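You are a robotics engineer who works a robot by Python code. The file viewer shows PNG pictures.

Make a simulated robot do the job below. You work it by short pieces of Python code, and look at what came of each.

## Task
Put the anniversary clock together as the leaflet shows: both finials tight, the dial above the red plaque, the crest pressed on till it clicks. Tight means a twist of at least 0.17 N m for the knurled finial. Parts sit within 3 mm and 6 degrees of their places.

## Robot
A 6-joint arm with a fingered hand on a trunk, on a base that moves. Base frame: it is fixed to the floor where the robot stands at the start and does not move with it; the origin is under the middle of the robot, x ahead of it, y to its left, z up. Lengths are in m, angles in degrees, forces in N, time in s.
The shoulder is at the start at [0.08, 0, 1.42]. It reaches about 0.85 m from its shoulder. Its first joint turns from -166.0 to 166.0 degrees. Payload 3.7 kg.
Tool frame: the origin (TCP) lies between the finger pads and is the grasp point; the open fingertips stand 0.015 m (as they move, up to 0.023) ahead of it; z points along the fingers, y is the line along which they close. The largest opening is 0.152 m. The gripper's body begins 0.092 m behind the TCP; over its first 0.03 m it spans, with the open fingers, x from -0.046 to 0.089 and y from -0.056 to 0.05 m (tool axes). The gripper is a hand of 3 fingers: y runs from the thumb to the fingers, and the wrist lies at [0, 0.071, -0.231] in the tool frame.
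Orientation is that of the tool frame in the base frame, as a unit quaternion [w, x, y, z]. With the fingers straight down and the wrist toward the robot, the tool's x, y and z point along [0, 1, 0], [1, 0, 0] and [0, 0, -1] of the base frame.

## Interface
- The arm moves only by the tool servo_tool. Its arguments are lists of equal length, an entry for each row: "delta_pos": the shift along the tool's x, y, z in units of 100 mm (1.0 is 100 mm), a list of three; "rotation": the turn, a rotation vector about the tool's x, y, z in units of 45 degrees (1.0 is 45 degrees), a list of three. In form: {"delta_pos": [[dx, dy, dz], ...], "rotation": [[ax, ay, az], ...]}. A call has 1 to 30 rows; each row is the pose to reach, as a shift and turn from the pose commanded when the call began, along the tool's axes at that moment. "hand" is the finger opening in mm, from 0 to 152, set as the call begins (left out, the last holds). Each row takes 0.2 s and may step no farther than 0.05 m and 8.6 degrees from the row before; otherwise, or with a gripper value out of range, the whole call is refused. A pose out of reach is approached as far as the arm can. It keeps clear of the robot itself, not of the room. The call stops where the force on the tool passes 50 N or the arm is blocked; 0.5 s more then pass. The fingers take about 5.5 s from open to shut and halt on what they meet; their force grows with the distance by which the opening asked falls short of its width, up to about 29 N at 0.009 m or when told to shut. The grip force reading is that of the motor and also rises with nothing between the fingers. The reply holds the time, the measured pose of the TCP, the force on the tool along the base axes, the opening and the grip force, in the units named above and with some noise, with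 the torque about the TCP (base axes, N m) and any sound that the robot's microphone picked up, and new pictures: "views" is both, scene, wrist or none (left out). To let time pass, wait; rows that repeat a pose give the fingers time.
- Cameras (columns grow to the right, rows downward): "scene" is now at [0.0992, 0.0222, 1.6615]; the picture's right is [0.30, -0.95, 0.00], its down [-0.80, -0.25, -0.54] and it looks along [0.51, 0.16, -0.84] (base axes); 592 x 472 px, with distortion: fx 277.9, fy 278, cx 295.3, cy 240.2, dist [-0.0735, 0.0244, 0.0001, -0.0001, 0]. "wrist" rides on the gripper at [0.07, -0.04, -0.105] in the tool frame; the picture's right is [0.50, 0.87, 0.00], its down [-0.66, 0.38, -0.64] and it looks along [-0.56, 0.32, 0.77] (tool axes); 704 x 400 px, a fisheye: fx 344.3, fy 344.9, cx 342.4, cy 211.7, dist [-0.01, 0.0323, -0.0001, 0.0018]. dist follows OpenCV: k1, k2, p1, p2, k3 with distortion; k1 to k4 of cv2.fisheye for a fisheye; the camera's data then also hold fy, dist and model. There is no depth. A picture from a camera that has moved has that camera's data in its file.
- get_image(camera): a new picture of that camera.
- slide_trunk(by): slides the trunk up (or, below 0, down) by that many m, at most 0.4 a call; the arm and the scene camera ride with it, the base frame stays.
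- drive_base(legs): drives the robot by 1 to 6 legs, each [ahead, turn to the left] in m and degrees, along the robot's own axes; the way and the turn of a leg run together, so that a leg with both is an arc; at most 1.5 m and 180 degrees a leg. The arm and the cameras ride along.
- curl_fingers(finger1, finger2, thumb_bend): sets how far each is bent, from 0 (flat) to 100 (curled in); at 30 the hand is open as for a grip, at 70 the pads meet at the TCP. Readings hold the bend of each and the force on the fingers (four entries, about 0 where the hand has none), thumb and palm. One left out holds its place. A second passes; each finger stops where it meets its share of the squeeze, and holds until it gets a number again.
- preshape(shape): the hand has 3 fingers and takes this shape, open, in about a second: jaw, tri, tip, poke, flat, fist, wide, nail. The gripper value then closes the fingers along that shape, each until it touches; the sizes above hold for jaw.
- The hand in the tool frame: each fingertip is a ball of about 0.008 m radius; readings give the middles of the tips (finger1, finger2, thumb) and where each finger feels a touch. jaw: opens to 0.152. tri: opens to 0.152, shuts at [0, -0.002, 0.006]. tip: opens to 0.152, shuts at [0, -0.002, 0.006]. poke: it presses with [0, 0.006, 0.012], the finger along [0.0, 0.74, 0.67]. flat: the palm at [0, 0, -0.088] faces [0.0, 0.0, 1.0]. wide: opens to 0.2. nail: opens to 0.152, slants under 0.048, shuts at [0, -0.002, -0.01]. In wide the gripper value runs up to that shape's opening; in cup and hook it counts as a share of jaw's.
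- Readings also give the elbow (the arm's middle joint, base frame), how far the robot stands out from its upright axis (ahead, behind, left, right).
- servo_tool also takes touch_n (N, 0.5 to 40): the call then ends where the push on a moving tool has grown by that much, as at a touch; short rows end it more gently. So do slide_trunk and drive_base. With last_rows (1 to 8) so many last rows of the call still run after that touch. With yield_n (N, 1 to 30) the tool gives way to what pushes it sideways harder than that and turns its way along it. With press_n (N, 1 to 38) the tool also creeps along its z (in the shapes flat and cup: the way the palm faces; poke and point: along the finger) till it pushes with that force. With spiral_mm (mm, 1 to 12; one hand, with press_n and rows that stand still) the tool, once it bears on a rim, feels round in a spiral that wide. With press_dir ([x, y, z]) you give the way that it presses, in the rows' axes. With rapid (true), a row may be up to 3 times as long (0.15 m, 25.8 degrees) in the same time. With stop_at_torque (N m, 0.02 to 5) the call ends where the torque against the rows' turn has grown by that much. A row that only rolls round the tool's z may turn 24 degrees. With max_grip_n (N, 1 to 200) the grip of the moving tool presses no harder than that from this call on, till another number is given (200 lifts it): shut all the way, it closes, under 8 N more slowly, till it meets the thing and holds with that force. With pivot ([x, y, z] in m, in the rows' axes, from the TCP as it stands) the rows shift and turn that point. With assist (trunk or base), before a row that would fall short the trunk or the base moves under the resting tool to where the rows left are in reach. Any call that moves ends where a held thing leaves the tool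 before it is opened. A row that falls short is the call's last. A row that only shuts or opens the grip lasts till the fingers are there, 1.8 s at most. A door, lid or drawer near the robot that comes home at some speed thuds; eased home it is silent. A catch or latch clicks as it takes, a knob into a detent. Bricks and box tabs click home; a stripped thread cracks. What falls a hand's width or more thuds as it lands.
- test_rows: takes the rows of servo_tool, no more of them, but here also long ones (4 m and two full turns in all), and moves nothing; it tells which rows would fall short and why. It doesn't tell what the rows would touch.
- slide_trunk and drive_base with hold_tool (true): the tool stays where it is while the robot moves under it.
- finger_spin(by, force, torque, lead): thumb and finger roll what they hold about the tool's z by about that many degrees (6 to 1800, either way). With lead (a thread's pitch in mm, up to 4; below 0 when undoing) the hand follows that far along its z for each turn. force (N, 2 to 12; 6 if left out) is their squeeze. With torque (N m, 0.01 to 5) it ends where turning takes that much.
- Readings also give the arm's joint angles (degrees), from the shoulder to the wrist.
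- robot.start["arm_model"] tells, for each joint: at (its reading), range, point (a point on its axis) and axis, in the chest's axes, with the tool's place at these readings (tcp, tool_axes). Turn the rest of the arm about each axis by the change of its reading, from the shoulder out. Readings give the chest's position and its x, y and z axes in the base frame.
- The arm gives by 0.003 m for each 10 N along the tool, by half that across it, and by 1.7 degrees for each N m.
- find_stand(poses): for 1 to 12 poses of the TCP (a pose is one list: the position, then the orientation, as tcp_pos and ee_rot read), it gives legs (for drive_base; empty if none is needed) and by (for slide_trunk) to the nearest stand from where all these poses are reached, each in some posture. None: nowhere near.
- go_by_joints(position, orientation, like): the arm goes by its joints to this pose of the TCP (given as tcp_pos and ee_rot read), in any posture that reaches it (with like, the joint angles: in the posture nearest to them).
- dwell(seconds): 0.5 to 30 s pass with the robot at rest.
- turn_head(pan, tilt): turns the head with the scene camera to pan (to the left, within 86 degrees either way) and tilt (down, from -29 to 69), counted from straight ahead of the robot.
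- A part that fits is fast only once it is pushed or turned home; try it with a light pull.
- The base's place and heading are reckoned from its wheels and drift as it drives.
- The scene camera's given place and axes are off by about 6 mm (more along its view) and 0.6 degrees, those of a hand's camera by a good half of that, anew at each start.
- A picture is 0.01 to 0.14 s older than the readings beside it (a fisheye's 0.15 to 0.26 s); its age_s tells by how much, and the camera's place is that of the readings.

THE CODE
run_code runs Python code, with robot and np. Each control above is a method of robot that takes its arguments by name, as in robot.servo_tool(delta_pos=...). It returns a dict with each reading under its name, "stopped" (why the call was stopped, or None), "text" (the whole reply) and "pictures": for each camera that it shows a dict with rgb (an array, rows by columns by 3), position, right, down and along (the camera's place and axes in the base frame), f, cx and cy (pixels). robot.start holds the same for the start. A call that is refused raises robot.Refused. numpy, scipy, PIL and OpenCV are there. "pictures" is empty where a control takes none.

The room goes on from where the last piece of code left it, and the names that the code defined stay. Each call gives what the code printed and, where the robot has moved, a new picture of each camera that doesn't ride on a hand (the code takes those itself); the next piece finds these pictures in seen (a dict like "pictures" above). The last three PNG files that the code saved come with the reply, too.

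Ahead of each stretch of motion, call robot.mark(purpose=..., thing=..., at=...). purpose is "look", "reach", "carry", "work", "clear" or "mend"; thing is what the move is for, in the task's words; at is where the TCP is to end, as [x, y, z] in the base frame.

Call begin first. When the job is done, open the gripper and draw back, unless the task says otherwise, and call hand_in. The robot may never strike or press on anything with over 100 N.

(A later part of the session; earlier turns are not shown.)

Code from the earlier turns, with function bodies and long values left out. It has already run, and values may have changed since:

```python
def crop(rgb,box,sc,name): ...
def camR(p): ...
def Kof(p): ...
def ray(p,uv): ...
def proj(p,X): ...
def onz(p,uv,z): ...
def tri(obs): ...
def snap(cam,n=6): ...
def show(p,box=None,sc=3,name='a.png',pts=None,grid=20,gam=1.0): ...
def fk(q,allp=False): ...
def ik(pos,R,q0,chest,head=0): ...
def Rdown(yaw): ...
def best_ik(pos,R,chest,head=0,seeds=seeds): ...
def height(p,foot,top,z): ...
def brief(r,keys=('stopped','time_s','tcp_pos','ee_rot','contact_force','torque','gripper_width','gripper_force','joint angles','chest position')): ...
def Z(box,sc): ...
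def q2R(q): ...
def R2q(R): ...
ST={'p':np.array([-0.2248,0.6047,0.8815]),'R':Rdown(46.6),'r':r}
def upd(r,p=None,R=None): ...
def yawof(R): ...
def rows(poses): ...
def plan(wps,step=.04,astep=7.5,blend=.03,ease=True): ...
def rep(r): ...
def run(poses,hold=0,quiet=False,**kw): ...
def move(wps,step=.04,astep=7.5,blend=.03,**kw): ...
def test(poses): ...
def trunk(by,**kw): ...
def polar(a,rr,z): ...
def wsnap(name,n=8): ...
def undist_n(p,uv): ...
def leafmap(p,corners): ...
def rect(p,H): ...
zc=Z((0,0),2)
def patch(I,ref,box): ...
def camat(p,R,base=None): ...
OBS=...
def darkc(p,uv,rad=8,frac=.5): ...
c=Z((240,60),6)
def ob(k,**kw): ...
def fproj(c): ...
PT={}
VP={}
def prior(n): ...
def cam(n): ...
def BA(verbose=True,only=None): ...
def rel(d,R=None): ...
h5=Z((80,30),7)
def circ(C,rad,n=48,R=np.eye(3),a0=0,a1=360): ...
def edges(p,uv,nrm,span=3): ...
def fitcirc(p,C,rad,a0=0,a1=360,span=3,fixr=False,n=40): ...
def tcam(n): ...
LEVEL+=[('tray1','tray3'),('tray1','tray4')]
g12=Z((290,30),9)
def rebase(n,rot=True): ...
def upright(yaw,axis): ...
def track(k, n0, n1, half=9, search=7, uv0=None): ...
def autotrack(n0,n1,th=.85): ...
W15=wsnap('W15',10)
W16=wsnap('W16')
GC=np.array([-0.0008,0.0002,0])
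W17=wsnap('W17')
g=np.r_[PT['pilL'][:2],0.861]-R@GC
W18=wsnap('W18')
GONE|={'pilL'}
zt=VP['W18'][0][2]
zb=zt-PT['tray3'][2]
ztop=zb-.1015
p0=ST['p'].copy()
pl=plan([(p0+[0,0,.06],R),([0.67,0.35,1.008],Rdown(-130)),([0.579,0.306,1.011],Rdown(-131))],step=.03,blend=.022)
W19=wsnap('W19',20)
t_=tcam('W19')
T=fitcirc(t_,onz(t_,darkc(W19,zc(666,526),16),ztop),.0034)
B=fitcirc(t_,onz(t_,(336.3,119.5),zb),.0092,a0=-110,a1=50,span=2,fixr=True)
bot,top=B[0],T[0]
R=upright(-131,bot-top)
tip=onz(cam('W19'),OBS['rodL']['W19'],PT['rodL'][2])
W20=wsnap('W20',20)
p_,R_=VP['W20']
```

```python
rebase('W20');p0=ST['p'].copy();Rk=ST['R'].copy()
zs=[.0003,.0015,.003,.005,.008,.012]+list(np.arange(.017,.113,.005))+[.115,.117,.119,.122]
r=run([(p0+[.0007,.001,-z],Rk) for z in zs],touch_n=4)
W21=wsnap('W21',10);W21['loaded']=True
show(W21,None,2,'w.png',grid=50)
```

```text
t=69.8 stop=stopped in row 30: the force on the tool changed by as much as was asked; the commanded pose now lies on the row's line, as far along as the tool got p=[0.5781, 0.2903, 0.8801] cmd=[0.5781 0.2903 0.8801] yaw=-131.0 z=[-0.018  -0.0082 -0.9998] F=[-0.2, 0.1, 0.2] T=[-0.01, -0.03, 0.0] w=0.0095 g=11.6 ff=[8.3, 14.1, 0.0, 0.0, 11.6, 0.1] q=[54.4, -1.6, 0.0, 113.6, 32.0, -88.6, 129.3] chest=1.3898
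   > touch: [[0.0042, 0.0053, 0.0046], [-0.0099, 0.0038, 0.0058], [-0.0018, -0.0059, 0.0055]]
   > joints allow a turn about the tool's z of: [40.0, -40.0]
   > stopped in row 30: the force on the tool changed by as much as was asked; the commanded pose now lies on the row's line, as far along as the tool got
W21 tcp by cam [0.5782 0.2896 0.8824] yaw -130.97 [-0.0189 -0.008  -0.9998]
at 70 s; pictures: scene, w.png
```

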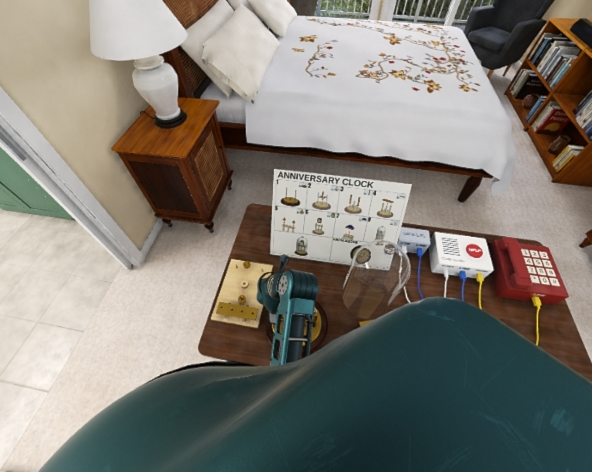

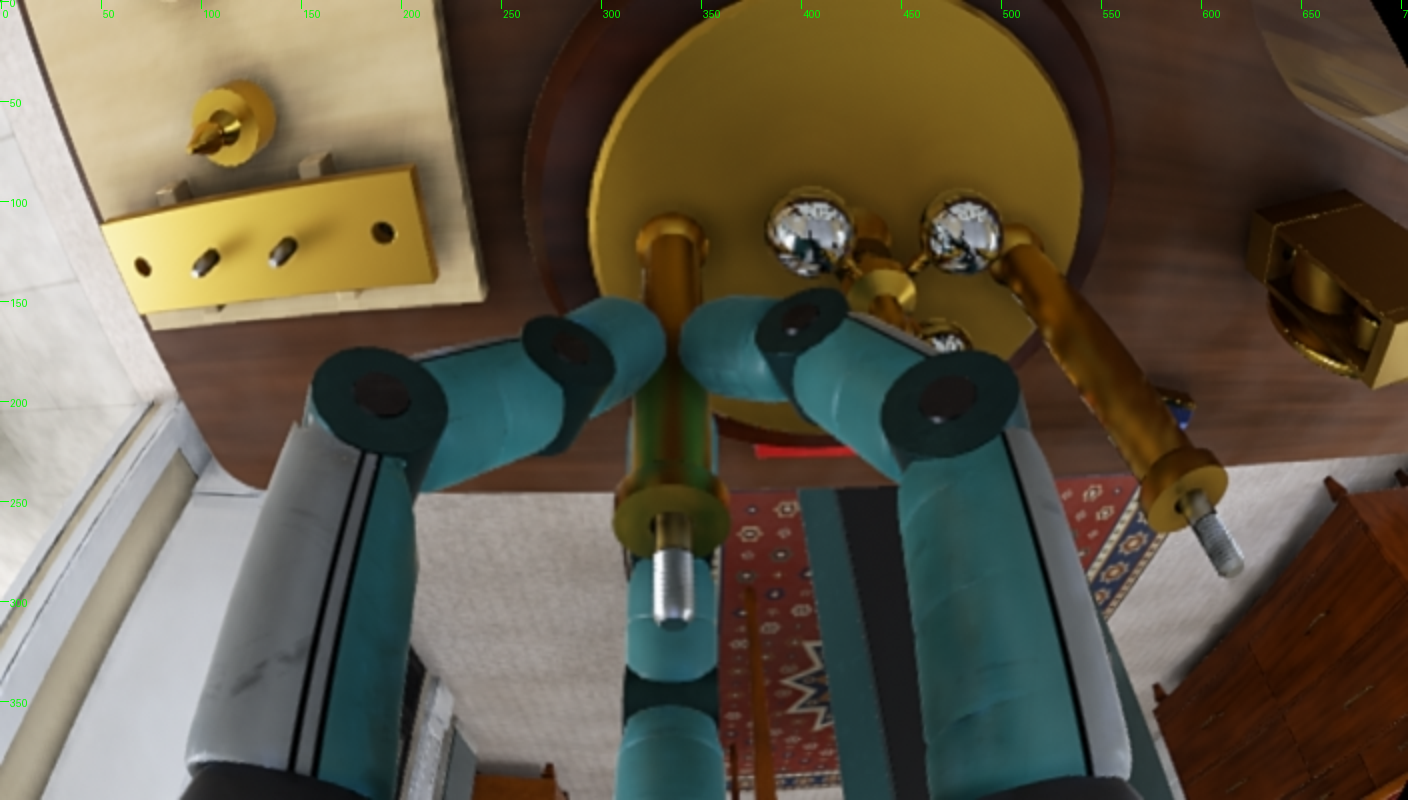

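```python
ob('holeL',W21=darkc(W21,zc(143,267),8));ob('holeR',W21=darkc(W21,zc(383,233),10));ob('tray2',W21=zc(483,301));ob('tray1',W21=zc(154,331));ob('movTFL',W21=zc(1372,389));ob('rodL',W21=zc(673,623));ob('rodR',W21=zc(1230,570));ob('plBL',W21=zc(101,225));ob('plFL',W21=zc(140,315))
ob('plBR',W21=zc(411,171),W5=h5(892,644),W6=Z((60,40),7)(814,289),W3=c(1146,1012));ob('plFR',W21=zc(433,283),W5=h5(981,893),W6=Z((60,40),7)(919,579));LEVEL+=[('plBR','plBL'),('plFR','plBL')]
BA(only=['W21','rodL','rodR','holeL','holeR','plBL','plBR','plFL','plFR','tray2'])
pc=(PT['holeL']+PT['holeR'])/2;ul=PT['holeL']-PT['holeR'];print(np.linalg.norm(ul),np.linalg.norm(PT['rodL']-PT['rodR']));ul/=np.linalg.norm(ul);ub=np.cross(ul,[0,0,1.])
print(pc,np.degrees(np.arctan2(ub[1],ub[0])))
for k in('plBL','plBR','plFL','plFR'): print(k,(PT[k]-pc)@ul,(PT[k]-pc)@ub)
for uv in [c(283,898),c(353,898),c(280,945),c(353,945),c(805,898),c(872,898),c(805,945),c(878,945)]:
    print([((X-pc)@ul).round(4) for X in [onz(cam('W3'),uv,.799)]],[((onz(cam('W3'),uv,z)-pc)@ub).round(4) for z in(.7865,.799,.803)])
show(W21,(40,30,250,175),7,'a.png')
```

```text
HE [ 0.12  3.2   1.53 -0.34  0.02 -0.07] sd [0.98 0.6  1.62 0.09 0.08 0.09] rms 0.35
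W21 [0.578  0.2889 0.8796] -cmd(mm) [-0.1 -1.4 -0.5] [ 0.09  0.2  -0.03]
holeL [0.6115 0.4729 0.803 ] maxres 1.3
rodR [0.5569 0.1906 0.9278] maxres 0.5
holeR [0.5944 0.3743 0.8029] maxres 0.4
tray2 [0.5551 0.3586 0.7869] maxres 0.9
plBL [0.6323 0.4816 0.8028] maxres 0.6
plFL [0.5955 0.4883 0.8029] maxres 0.5
rodL [0.574  0.2891 0.9279] maxres 1.4
plBR [0.6105 0.3581 0.8027] maxres 0.7
plFR [0.574  0.3649 0.8028] maxres 0.5
0.10002986710634383 0.09999439810185529
[0.603  0.4236 0.803 ] -9.876655927434193
plBL 0.06223235557680806 0.018948198404174478
plBR -0.06316964745583226 0.01865131320402872
plFL 0.06248427854828016 -0.01842314380396572
plFR -0.06274817287926956 -0.01842671375719107
[np.float64(0.0348)] [np.float64(0.0221), np.float64(0.0325), np.float64(0.0358)]
[np.float64(0.027)] [np.float64(0.0221), np.float64(0.0325), np.float64(0.0358)]
[np.float64(0.0359)] [np.float64(0.0147), np.float64(0.0256), np.float64(0.0291)]
[np.float64(0.0275)] [np.float64(0.0148), np.float64(0.0257), np.float64(0.0292)]
[np.float64(-0.0226)] [np.float64(0.022), np.float64(0.0325), np.float64(0.0358)]
[np.float64(-0.03)] [np.float64(0.022), np.float64(0.0325), np.float64(0.0358)]
[np.float64(-0.023)] [np.float64(0.0147), np.float64(0.0256), np.float64(0.0291)]
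[np.float64(-0.0312)] [np.float64(0.0147), np.float64(0.0256), np.float64(0.0291)]
at 70 s; pictures: a.png
```

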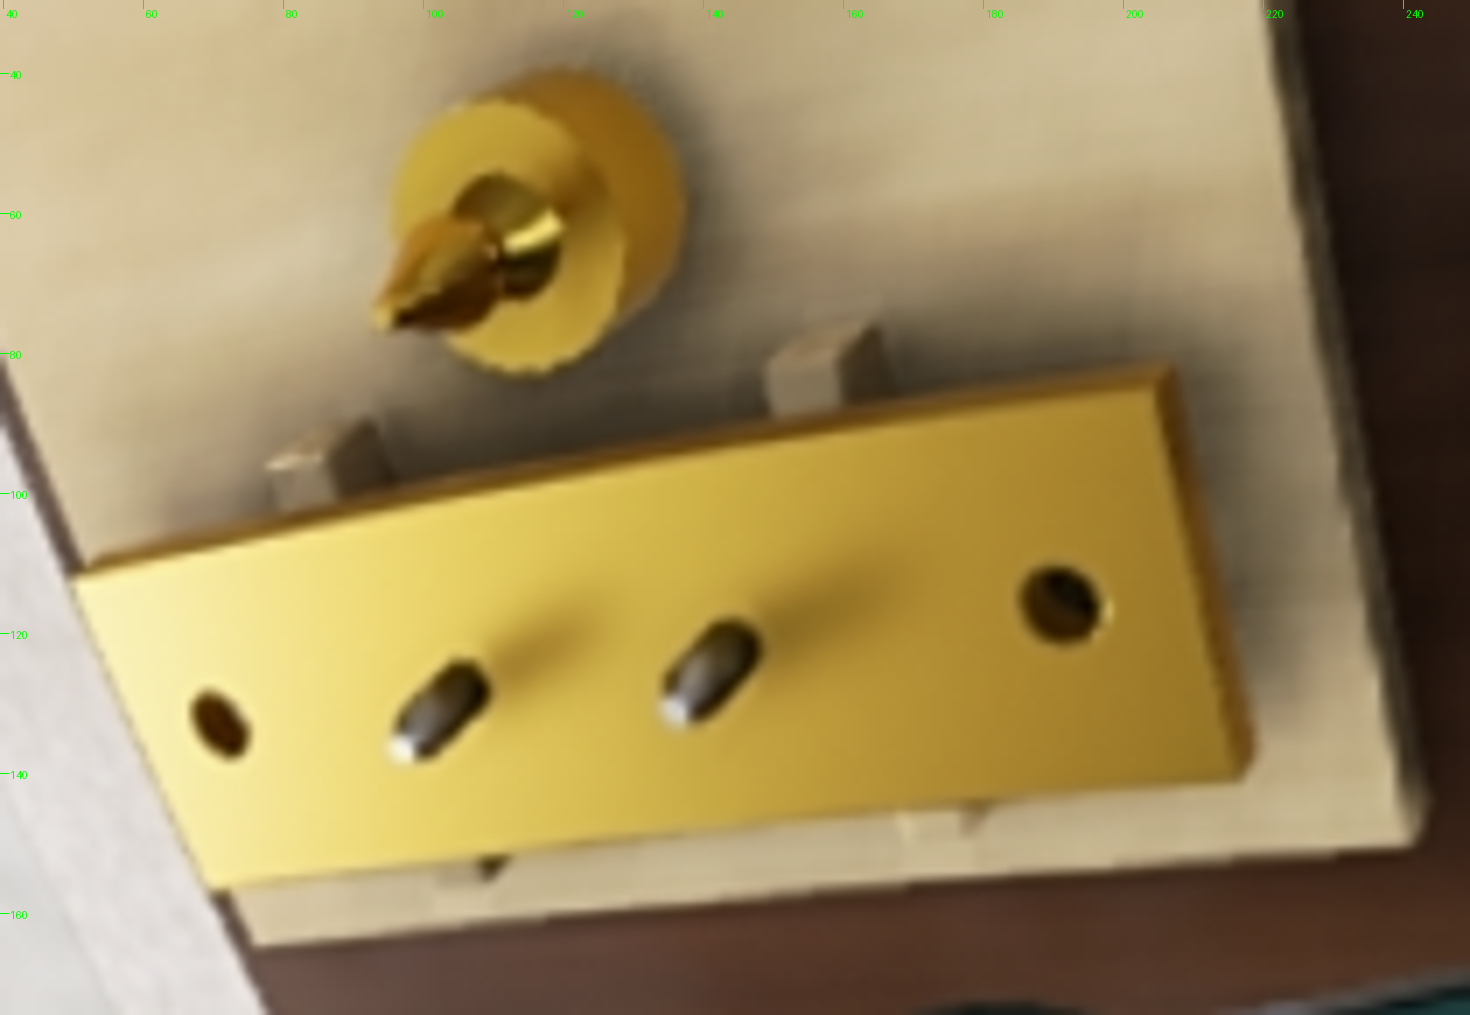

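```python
rebase('W21',rot=False);ST['R']=Rk
robot.mark(purpose='clear',thing='second pillar',at=[0.576,0.289,0.955])
r=run([rel([0,0,0])],hand=32)
r=move([rel([-.001,0,.075])],step=.03)
robot.mark(purpose='reach',thing='plate',at=[0.603,0.4236,0.808])
R=Rdown(-129.9)
r=move([([0.595,0.385,0.955],R),(np.r_[pc[:2],0.90],R),(np.r_[pc[:2],0.84],R)],step=.022,blend=.025,hand=104)
print(r['fingertips'],r['bend'])
W22=wsnap('W22',10);W22['loaded']=True
show(W22,None,2,'w.png',grid=50)
```

```text
t=71.0 stop=None p=[0.5781, 0.2904, 0.8797] cmd=[0.578  0.2889 0.8796] yaw=-131.0 z=[-0.0187 -0.0101 -0.9998] F=[-0.8, 0.3, 0.3] T=[0.0, 0.02, -0.01] w=0.0335 g=0.0 ff=[0.1, 0.0, 0.0, 0.0, 0.0, 0.0] q=[54.4, -1.6, 0.0, 113.5, 32.0, -88.6, 129.3] chest=1.3898
   > mean force: [-0.15, -0.21, 0.65]
   > joints allow a turn about the tool's z of: [40.0, -40.0]
t=72.3 stop=None p=[0.5783, 0.2895, 0.9562] cmd=[0.577  0.2889 0.9546] yaw=-130.9 z=[-0.0161 -0.0089 -0.9998] F=[0.4, -0.4, -0.1] T=[-0.02, 0.02, 0.01] w=0.0337 g=0.1 ff=[0.0, 0.1, 0.0, 0.0, 0.1, 0.0] q=[54.5, 3.3, 0.0, 125.4, 33.0, -102.8, 138.2] chest=1.3898
   > joints allow a turn about the tool's z of: [30.0, -20.0]
t=75.0 stop=None p=[0.6026, 0.4243, 0.8405] cmd=[0.603  0.4236 0.84  ] yaw=-130.0 z=[ 0.0032  0.0031 -1.    ] F=[-0.7, -0.3, 0.5] T=[0.02, -0.02, -0.01] w=0.102 g=0.0 ff=[0.0, 0.0, 0.1, 0.0, 0.1, 0.1] q=[29.3, 2.6, 0.0, 99.5, 22.1, -68.1, 145.3] chest=1.3898
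   > joints allow a turn about the tool's z of: [20.0, -80.0]
[[0.0519, 0.0305, 0.0065], [-0.0525, 0.0301, 0.0066], [-0.0003, -0.0598, 0.0061]] [43.0, 43.0, 44.0]
W22 tcp by cam [0.6024 0.4227 0.8406] yaw -129.95 [ 0.0036  0.0038 -1.    ]
at 75 s; pictures: scene, w.png
```

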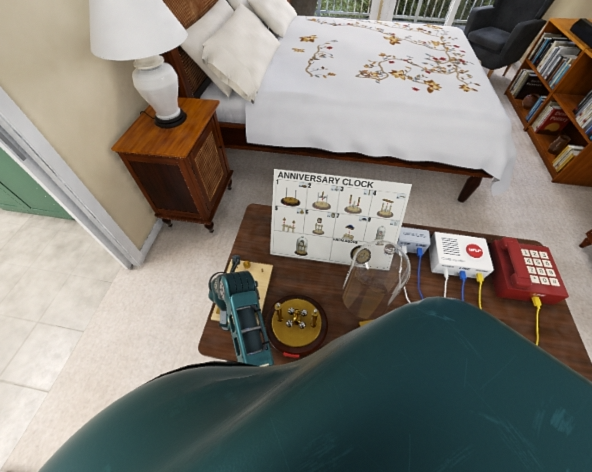

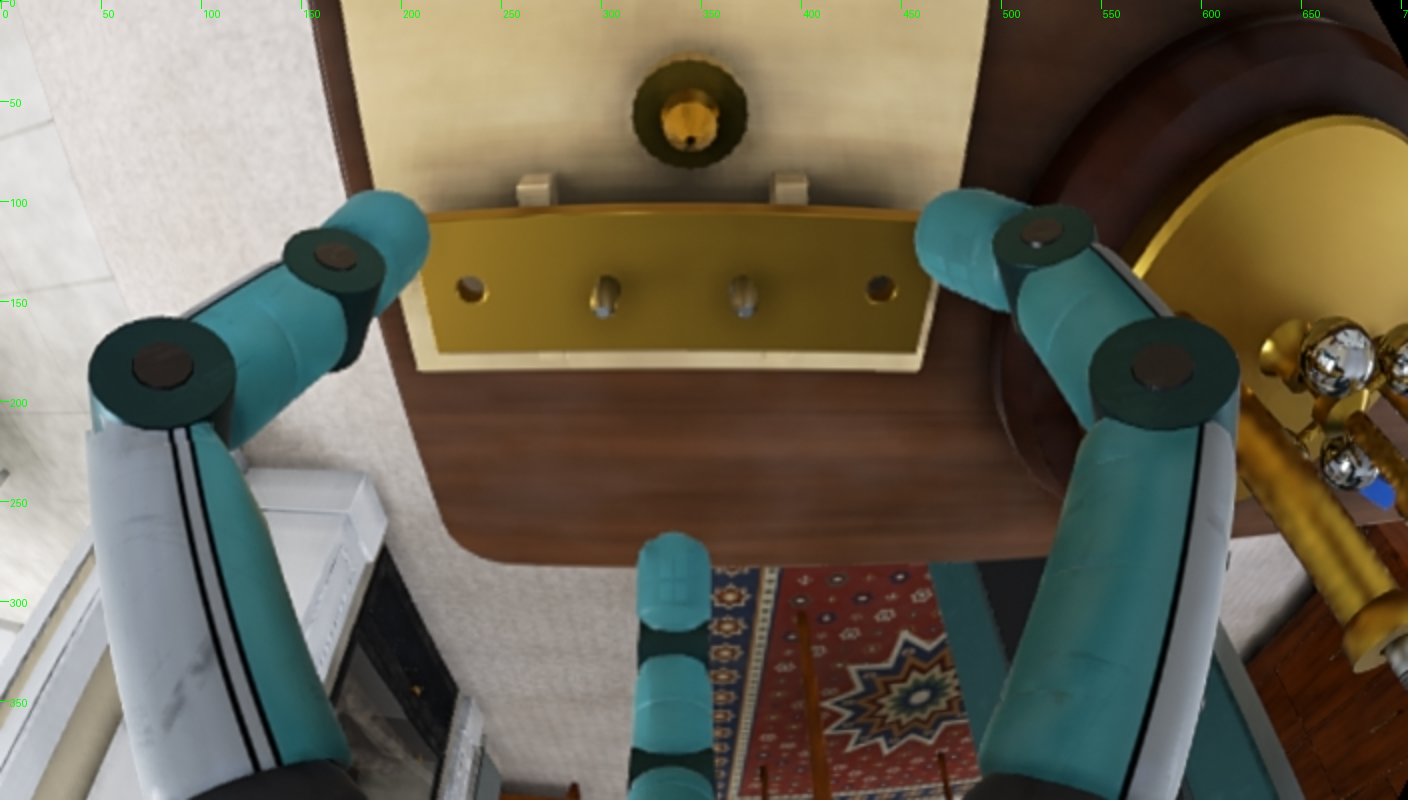

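```python
c22=cam('W22')
def fitob(k,n,uv,rad,z=None,**kw):
    c_=cam(n);z=PT[k][2] if z is None else z
    C,rr,e,E=fitcirc(c_,onz(c_,uv,z),rad,**kw);OBS.setdefault(k,{})[n]=tuple(proj(c_,C));print(k,n,C,round(rr,5),round(e,2),np.round(OBS[k][n],1));return E
E1=fitob('holeL','W22',zc(472,291),.0036,span=2);E2=fitob('holeR','W22',zc(881,290),.0036,span=2);E3=fitob('finN','W22',zc(690,114),.0125)
E4=fitob('finN','W21',Z((40,30),7)(508,236),.0125,span=2)
ob('tray1',W22=zc(418,371));ob('tray2',W22=zc(920,372));ob('plFL',W22=zc(437,352));ob('plFR',W22=zc(917,352))
BA(only=['W22','holeL','holeR','finN','plFL','plFR','tray1'])
show(W22,(200,15,480,200),5,'a.png',pts=np.r_[E1,E2,E3])
print(fitcirc(cam('W22'),PT['holeL'],.0036,span=2)[:3])
```

```text
holeL W22 [0.6125 0.4707 0.803 ] 0.00359 0.06 [234.7 144.2]
holeR W22 [0.5958 0.3738 0.8029] 0.00346 0.05 [439.9 143.9]
finN W22 [0.6428 0.412  0.8004] 0.0121 0.09 [344.5  57.2]
finN W21 [0.6425 0.413  0.8004] 0.01234 0.09 [111.7  63.8]
HE [ 0.16  3.08  1.31 -0.31  0.05 -0.06] sd [0.98 0.59 1.61 0.09 0.08 0.08] rms 0.35
W22 [0.6023 0.4234 0.8422] -cmd(mm) [-0.6 -0.1  2.2] [ 0.02  0.03 -0.02]
finN [0.6425 0.4127 0.8004] maxres 0.9
holeL [0.6117 0.4726 0.8029] maxres 1.2
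tray1 [0.5809 0.5063 0.7866] maxres 0.5
holeR [0.5946 0.3741 0.8028] maxres 0.3
plFL [0.5957 0.4882 0.8027] maxres 0.5
plFR [0.5743 0.3646 0.8027] maxres 0.6
(array([0.6116, 0.4724, 0.8029]), np.float64(0.0036432260186334067), np.float64(0.0540343777643568))
at 75 s; pictures: a.png
```

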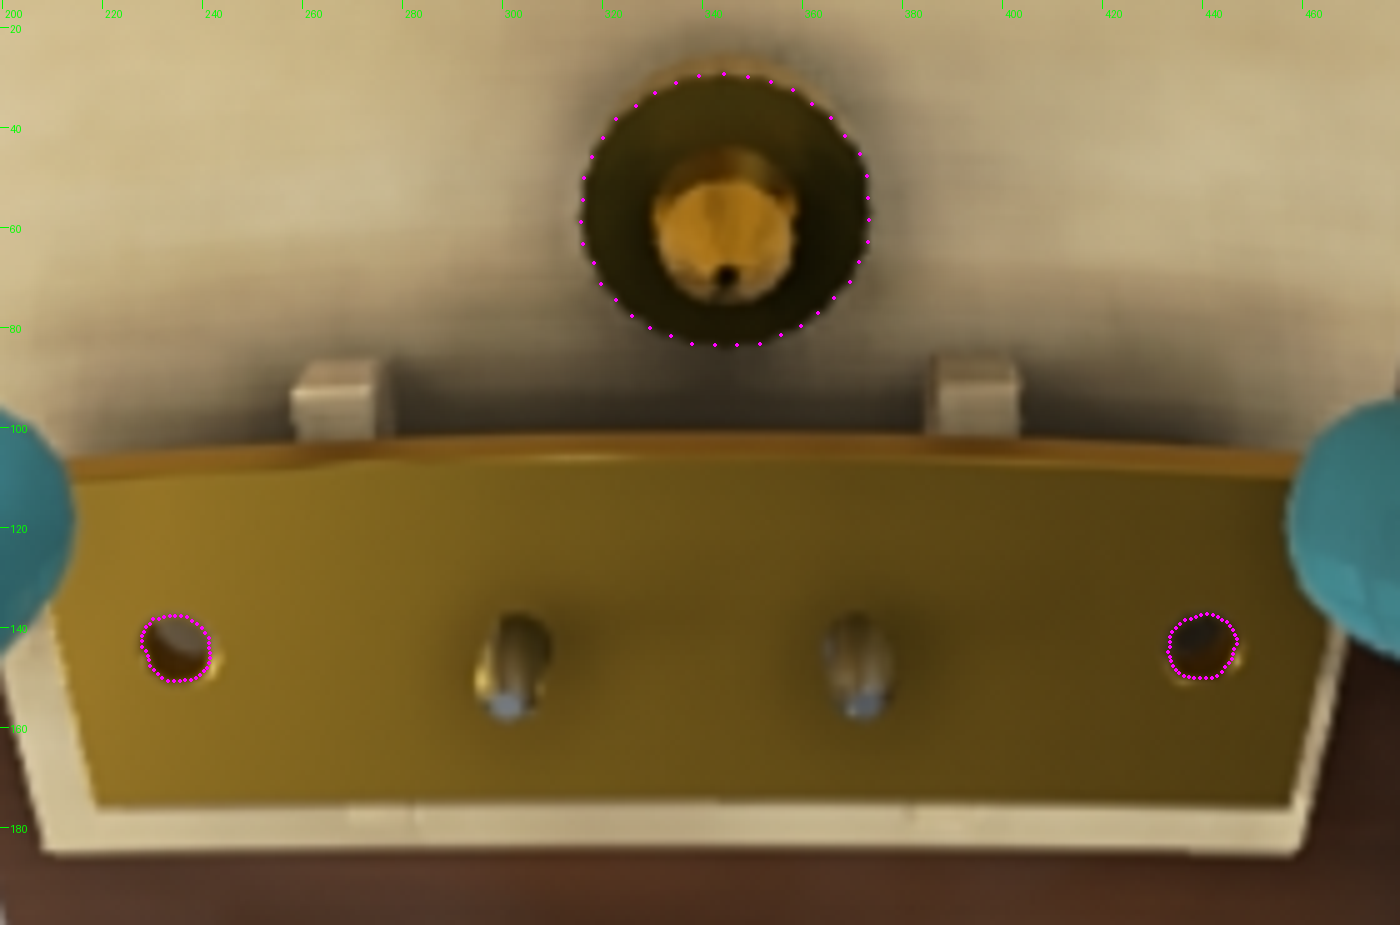

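```python
pc=(PT['holeL']+PT['holeR'])/2
rebase('W22')
g=np.r_[pc[:2],0.8062]
r=move([(g+[0,0,.025],R),(g,R)],step=.014,blend=.004)
W23=wsnap('W23',10);W23['loaded']=True
def curl(**kw):
    r=robot.curl_fingers(**kw);upd(r,ST['p'],ST['R']);rep(r);print(r['fingertips'],r['bend']);return r
r=curl(finger1=47.2,thumb_bend=47.5,finger2=65)
W24=wsnap('W24',10);W24['loaded']=True
show(W23,None,2,'w.png',grid=50)
show(W24,None,2,'a.png',grid=50)
```

```text
t=76.1 stop=None p=[0.6036, 0.4233, 0.8054] cmd=[0.6031 0.4234 0.8062] yaw=-129.7 z=[-0.0007 -0.0019 -1.    ] F=[-0.4, -0.6, -1.1] T=[0.03, 0.02, 0.01] w=0.102 g=0.1 ff=[0.1, 0.1, 0.0, 0.0, 0.0, 0.1] q=[29.4, 2.7, 0.0, 91.7, 23.4, -61.5, 141.7] chest=1.3898
   > joints allow a turn about the tool's z of: [20.0, -100.0]
W23 tcp by cam [0.6036 0.4212 0.8044] yaw -129.66 [-0.0001 -0.0026 -1.    ]
t=77.4 stop=None p=[0.6046, 0.4235, 0.8066] cmd=[0.6031 0.4234 0.8062] yaw=-129.7 z=[-0.0007 -0.0019 -1.    ] F=[0.9, 0.1, -0.2] T=[-0.02, 0.0, 0.02] w=0.0765 g=0.5 ff=[0.3, 0.0, 0.2, 0.0, 0.2, 0.1] q=[29.4, 2.7, 0.0, 91.8, 23.5, -61.5, 141.7] chest=1.3898
   > mean force: [0.1, -0.21, 0.03]
[[0.0459, 0.0267, 0.0059], [-0.0358, 0.0218, 0.0076], [0.0001, -0.0536, 0.0052]] [47.0, 52.0, 47.0]
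W24 tcp by cam [0.6029 0.4217 0.8063] yaw -129.65 [ 0.0025 -0.0007 -1.    ]
at 77 s; pictures: scene, w.png, a.png
```

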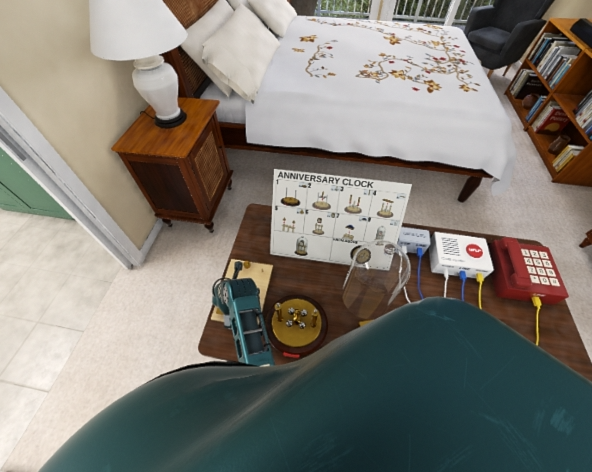

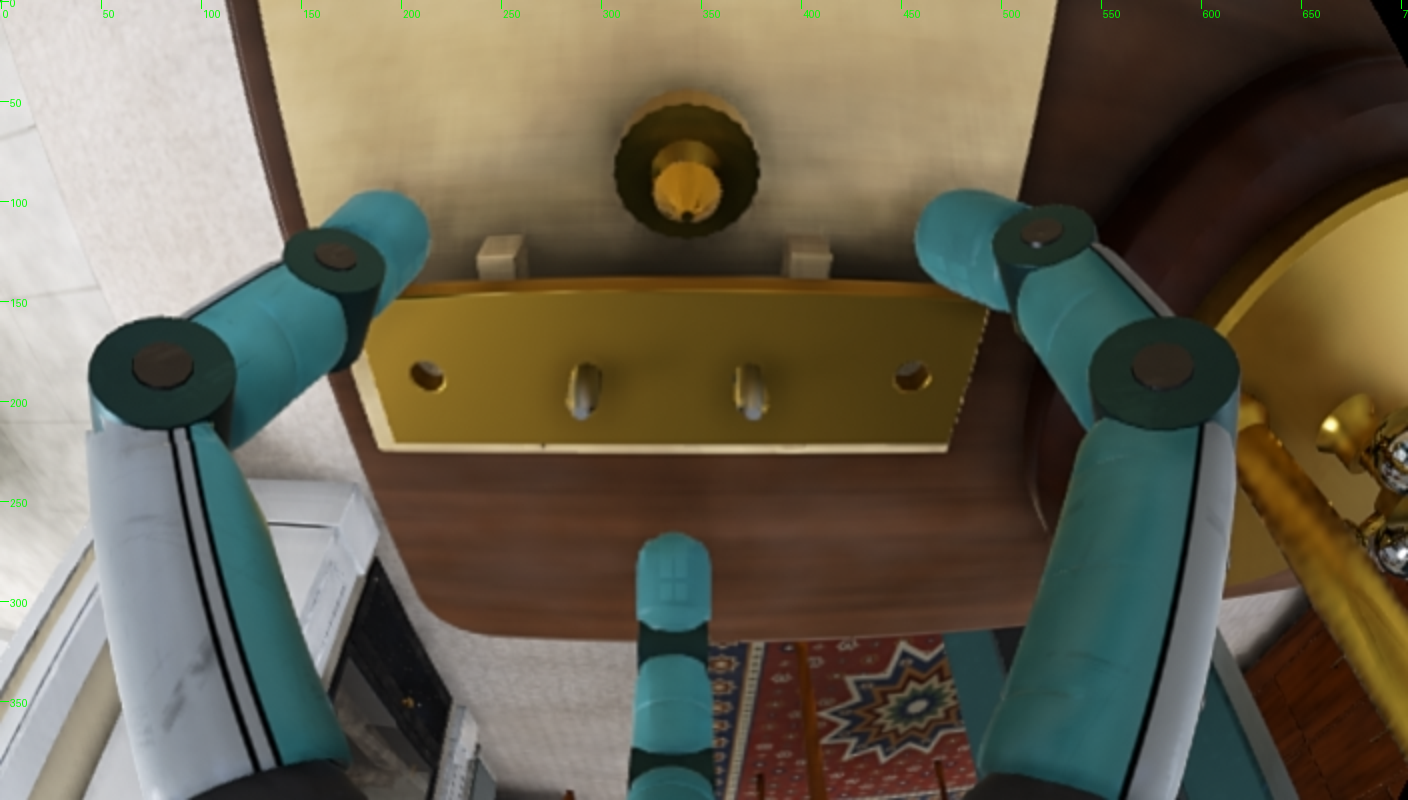

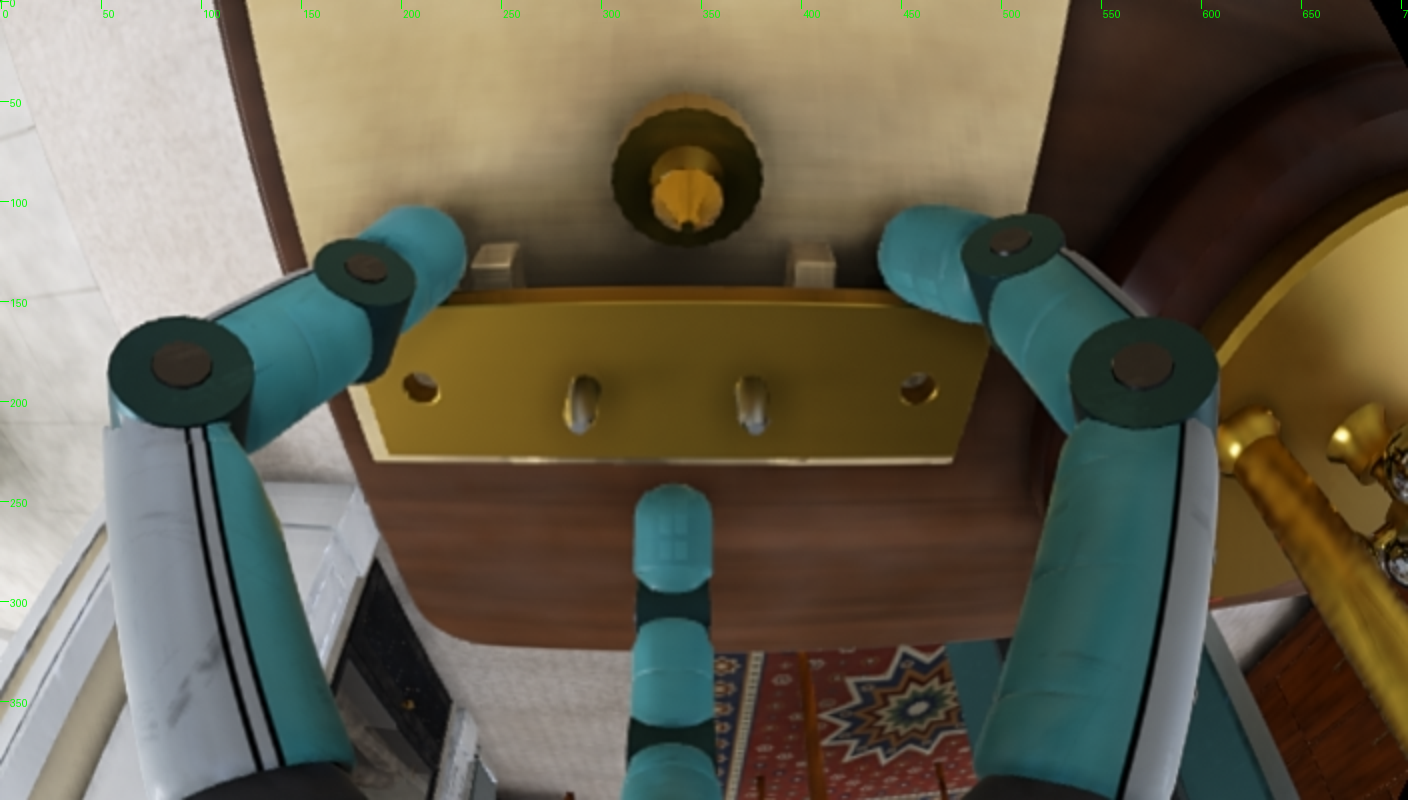

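```python
def wait(sec):
    r=robot.dwell(seconds=sec);upd(r,ST['p'],ST['R']);rep(r);print(r['fingertips'],r['bend']);return r
r=wait(1.0)
W25=wsnap('W25',10);W25['loaded']=True
show(W25,None,2,'a.png',grid=50)
```

```text
t=78.4 stop=None p=[0.6031, 0.4233, 0.8066] cmd=[0.6031 0.4234 0.8062] yaw=-129.8 z=[-0.0019  0.0007 -1.    ] F=[-1.5, 0.1, 2.7] T=[0.01, 0.15, 0.01] w=0.0736 g=3.0 ff=[0.5, 4.4, 0.0, 0.0, 0.7, 0.1] q=[29.4, 2.8, 0.0, 91.8, 23.5, -61.8, 141.8] chest=1.3907
   > mean force: [-0.67, 0.11, 1.36]
   > touch: [[0.0364, 0.0286, 0.0056], [-0.0281, 0.022, 0.0186], [0.0007, -0.0465, 0.0083]]
[[0.044, 0.0249, 0.0062], [-0.0307, 0.0169, 0.0091], [-0.0002, -0.0515, 0.0057]] [48.0, 55.0, 47.0]
W25 tcp by cam [0.6029 0.422  0.8069] yaw -129.78 [-0.0005 -0.0018 -1.    ]
at 78 s; pictures: scene, a.png
```

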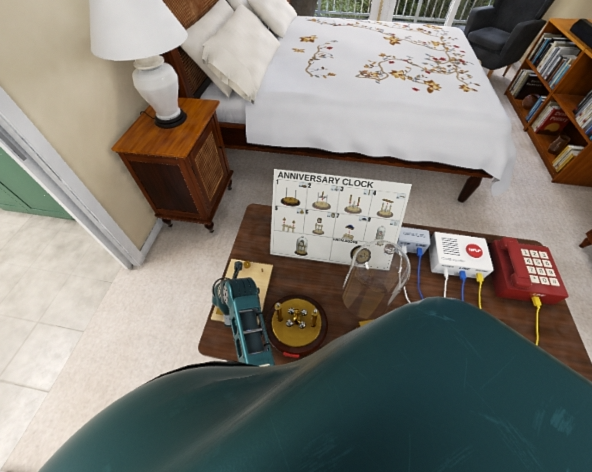

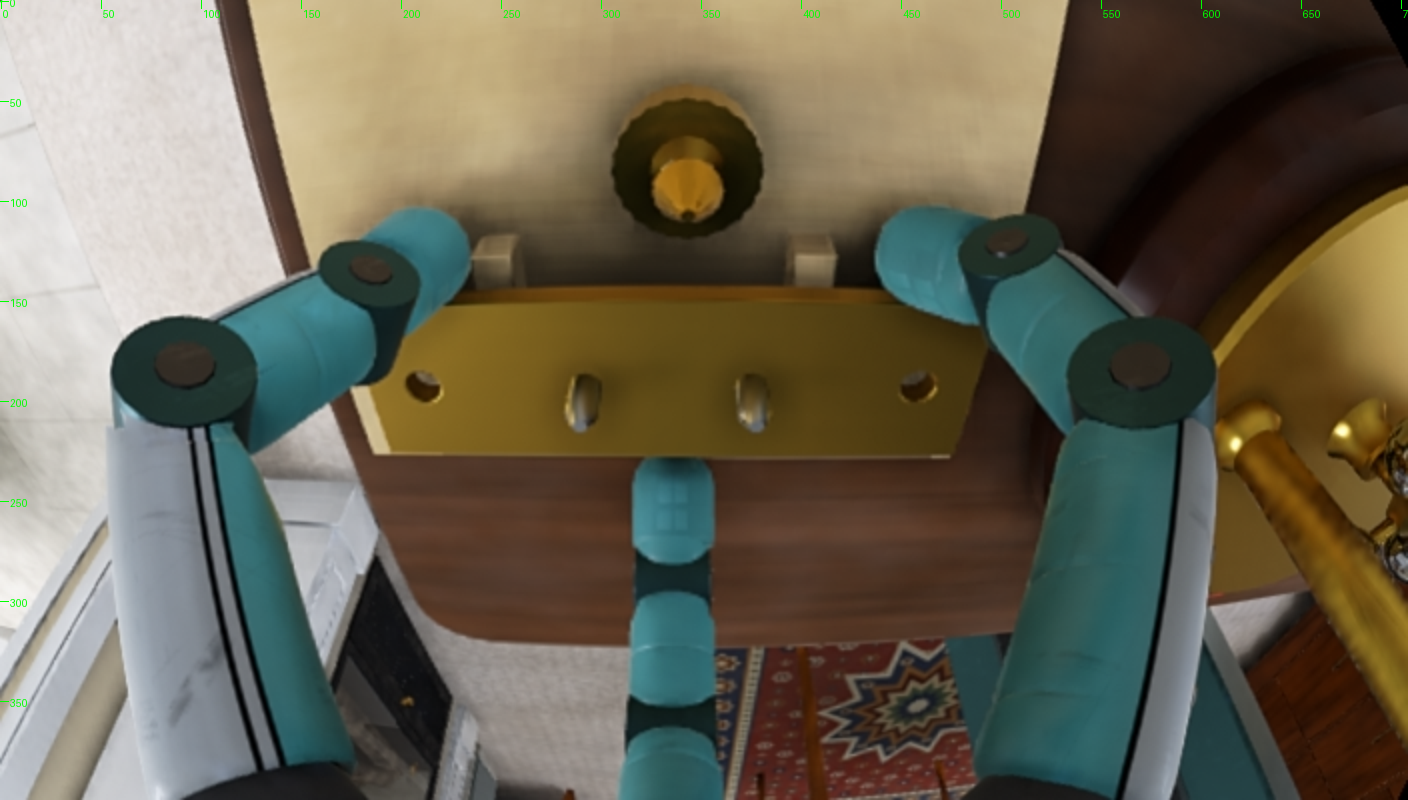

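```python
r=curl(finger2=58)
W26=wsnap('W26',10);W26['loaded']=True
show(W26,None,2,'a.png',grid=50)
```

```text
t=79.4 stop=None p=[0.6055, 0.4228, 0.8053] cmd=[0.6031 0.4234 0.8062] yaw=-129.8 z=[ 0.0019 -0.0007 -1.    ] F=[0.1, 0.2, 0.7] T=[-0.02, 0.03, 0.02] w=0.0755 g=0.0 ff=[0.0, 0.0, 0.1, 0.1, 0.1, 0.0] q=[29.4, 2.7, 0.0, 91.7, 23.5, -61.4, 141.6] chest=1.3909
   > mean force: [-0.48, 0.07, 0.97]
[[0.0449, 0.0262, 0.0062], [-0.0295, 0.0168, 0.0062], [-0.0002, -0.0515, 0.0057]] [47.0, 56.0, 47.0]
W26 tcp by cam [0.6037 0.4232 0.8051] yaw -129.73 [ 0.0021  0.0003 -1.    ]
at 79 s; pictures: scene, a.png
```

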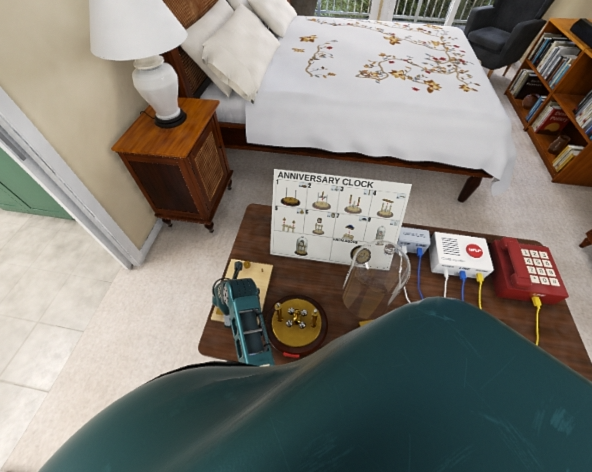

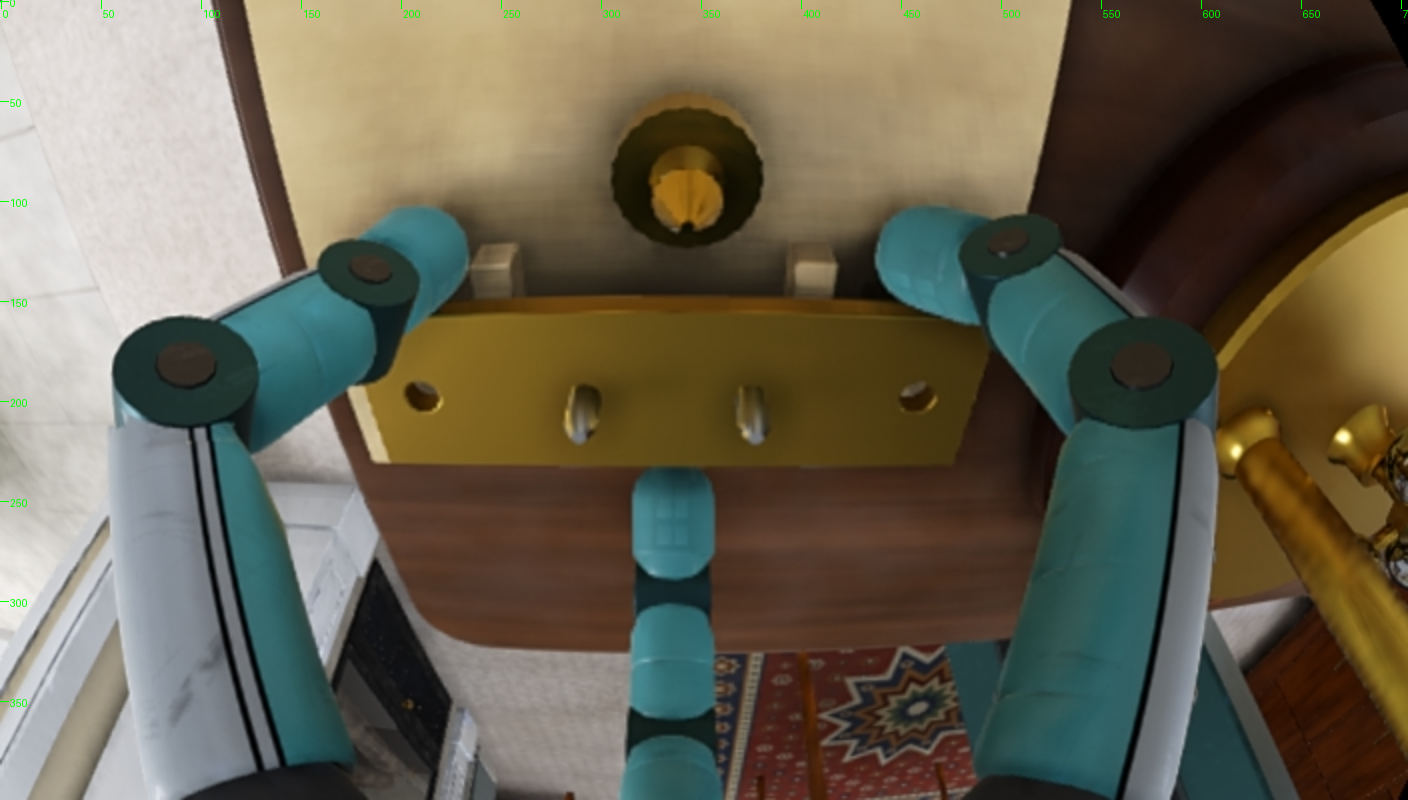

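```python
r=curl(finger2=62.5)
W27=wsnap('W27',10);W27['loaded']=True
show(W27,None,2,'a.png',grid=50)
```

```text
t=80.7 stop=None p=[0.6052, 0.4229, 0.8052] cmd=[0.6031 0.4234 0.8062] yaw=-129.8 z=[ 0.0019 -0.0007 -1.    ] F=[-0.1, 0.6, 0.7] T=[0.0, -0.01, 0.0] w=0.0762 g=4.2 ff=[1.6, 4.3, 0.0, 0.0, 1.8, 0.0] q=[29.4, 2.7, 0.0, 91.7, 23.5, -61.3, 141.7] chest=1.3909
   > mean force: [-0.43, 0.04, -0.24]
   > touch: [[0.0409, 0.0301, 0.0064], [-0.0153, 0.0094, 0.0065], [-0.0065, -0.0489, 0.0066]]
[[0.0457, 0.0269, 0.0064], [-0.0214, 0.0125, 0.0073], [-0.0002, -0.0515, 0.0057]] [47.0, 61.0, 47.0]
W27 tcp by cam [0.6033 0.4233 0.8051] yaw -129.73 [ 0.0018  0.0004 -1.    ]
at 81 s; pictures: scene, a.png
```

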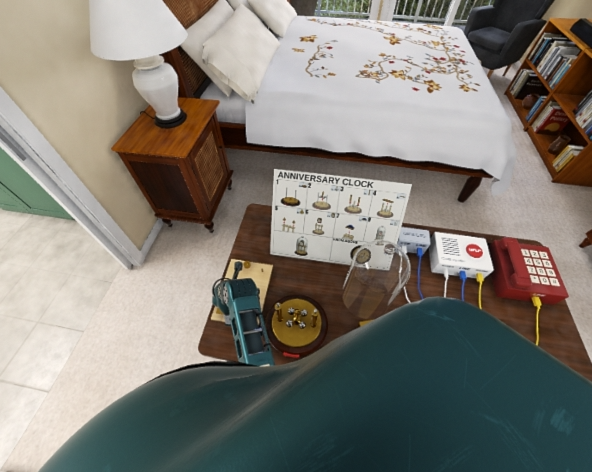

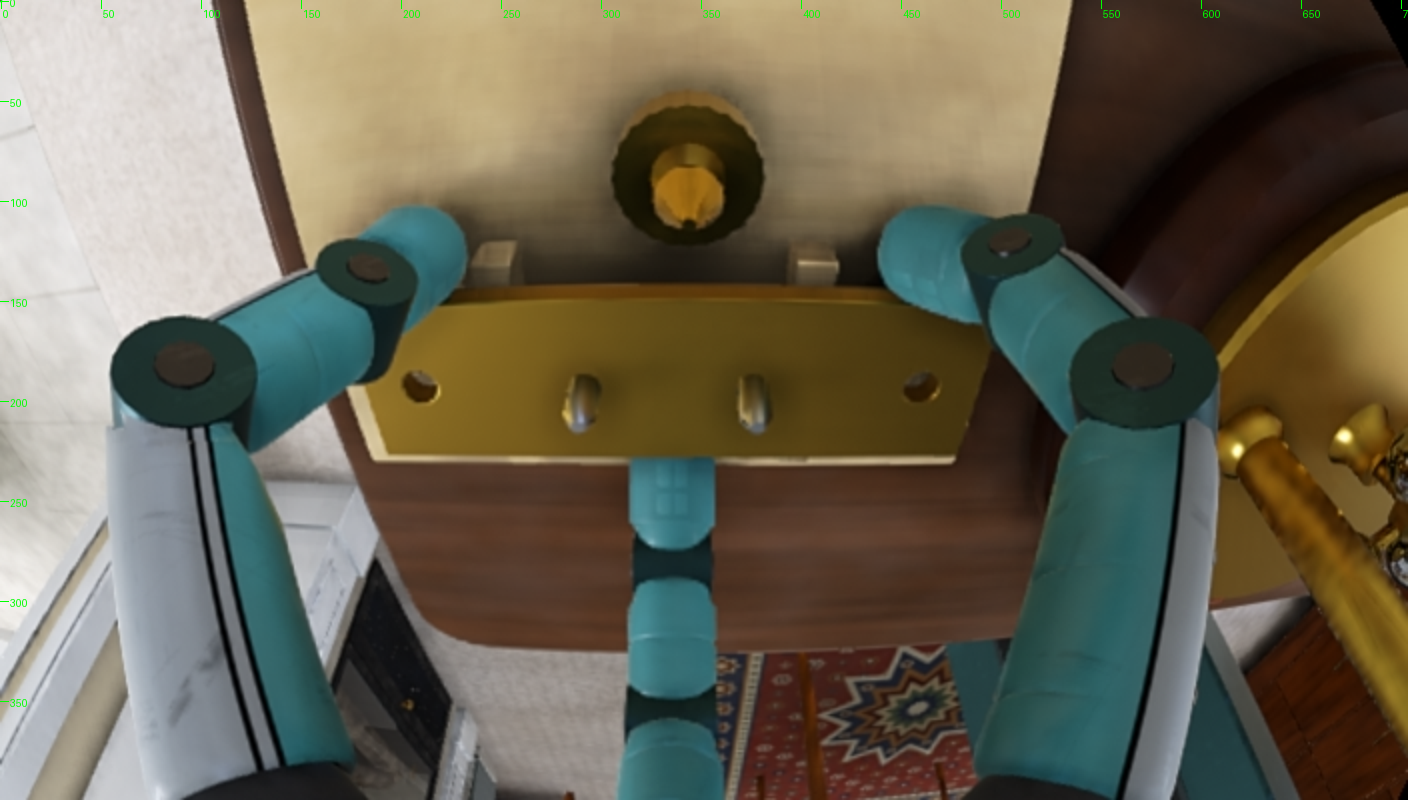

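```python
r=curl(finger2=65.5)
W27=wsnap('W27',10);W27['loaded']=True
show(W27,(150,60,560,280),3.5,'a.png',grid=50)
```

```text
t=81.6 stop=None p=[0.6056, 0.4228, 0.8057] cmd=[0.6031 0.4234 0.8062] yaw=-129.8 z=[ 0.0019 -0.0007 -1.    ] F=[0.2, -1.3, 1.2] T=[0.01, 0.0, 0.02] w=0.0745 g=4.6 ff=[2.3, 4.0, 0.1, 0.0, 2.2, 0.0] q=[29.5, 2.8, 0.0, 91.7, 23.6, -61.4, 141.6] chest=1.3909
   > mean force: [0.06, 0.07, 0.24]
   > touch: [[0.0389, 0.0291, 0.0064], [-0.0159, 0.0093, 0.0084], [-0.005, -0.0485, 0.0064]]
[[0.0448, 0.0257, 0.0062], [-0.0225, 0.013, 0.0077], [0.0006, -0.0517, 0.0077]] [47.0, 61.0, 47.0]
W27 tcp by cam [0.6037 0.4232 0.8055] yaw -129.72 [ 0.0016  0.0018 -1.    ]
at 82 s; pictures: scene, a.png
```

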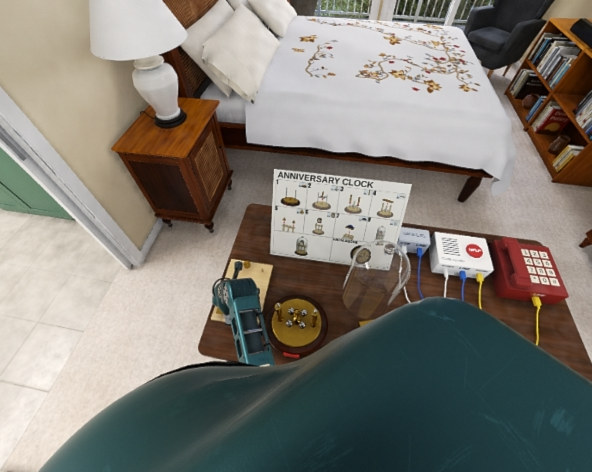

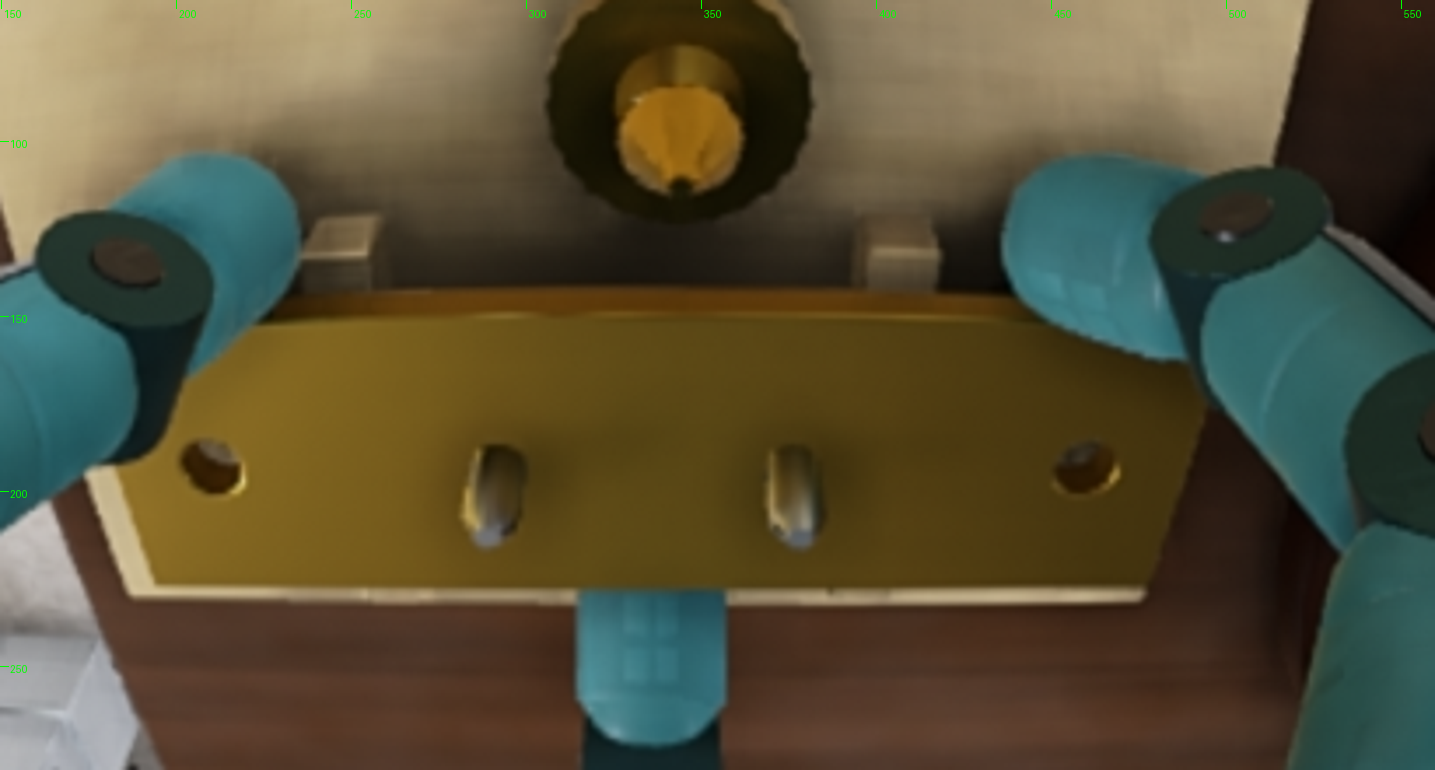

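```python
robot.mark(purpose='carry',thing='plate onto the two rods',at=[0.5655,0.24,0.921])
r=run([rel([0,0,.0003]),rel([0,0,.001]),rel([0,0,.003])],max_grip_n=30)
print(r['fingertips'],r['bend'])
W28=wsnap('W28',10);W28['loaded']=True
show(W28,(150,60,560,280),3.5,'a.png',grid=50)
```

```text
t=82.5 stop=None p=[0.6037, 0.4234, 0.8061] cmd=[0.6031 0.4234 0.8092] yaw=-129.8 z=[ 0.0012 -0.0026 -1.    ] F=[-0.2, -0.3, -2.0] T=[0.01, -0.02, -0.03] w=0.0763 g=3.3 ff=[1.6, 3.2, 0.0, 0.1, 1.7, 0.1] q=[29.4, 2.6, 0.0, 92.2, 23.3, -61.8, 141.9] chest=1.3909
   > touch: [[0.0403, 0.0291, 0.0067], [-0.0163, 0.0095, 0.0075], [-0.006, -0.0494, 0.0062]]
   > joints allow a turn about the tool's z of: [20.0, -100.0]
[[0.0461, 0.0258, 0.0067], [-0.0225, 0.013, 0.0077], [-0.0005, -0.0524, 0.0058]] [46.0, 61.0, 47.0]
W28 tcp by cam [0.6028 0.4228 0.8066] yaw -129.71 [ 0.0003 -0.0026 -1.    ]
at 83 s; pictures: scene, a.png
```

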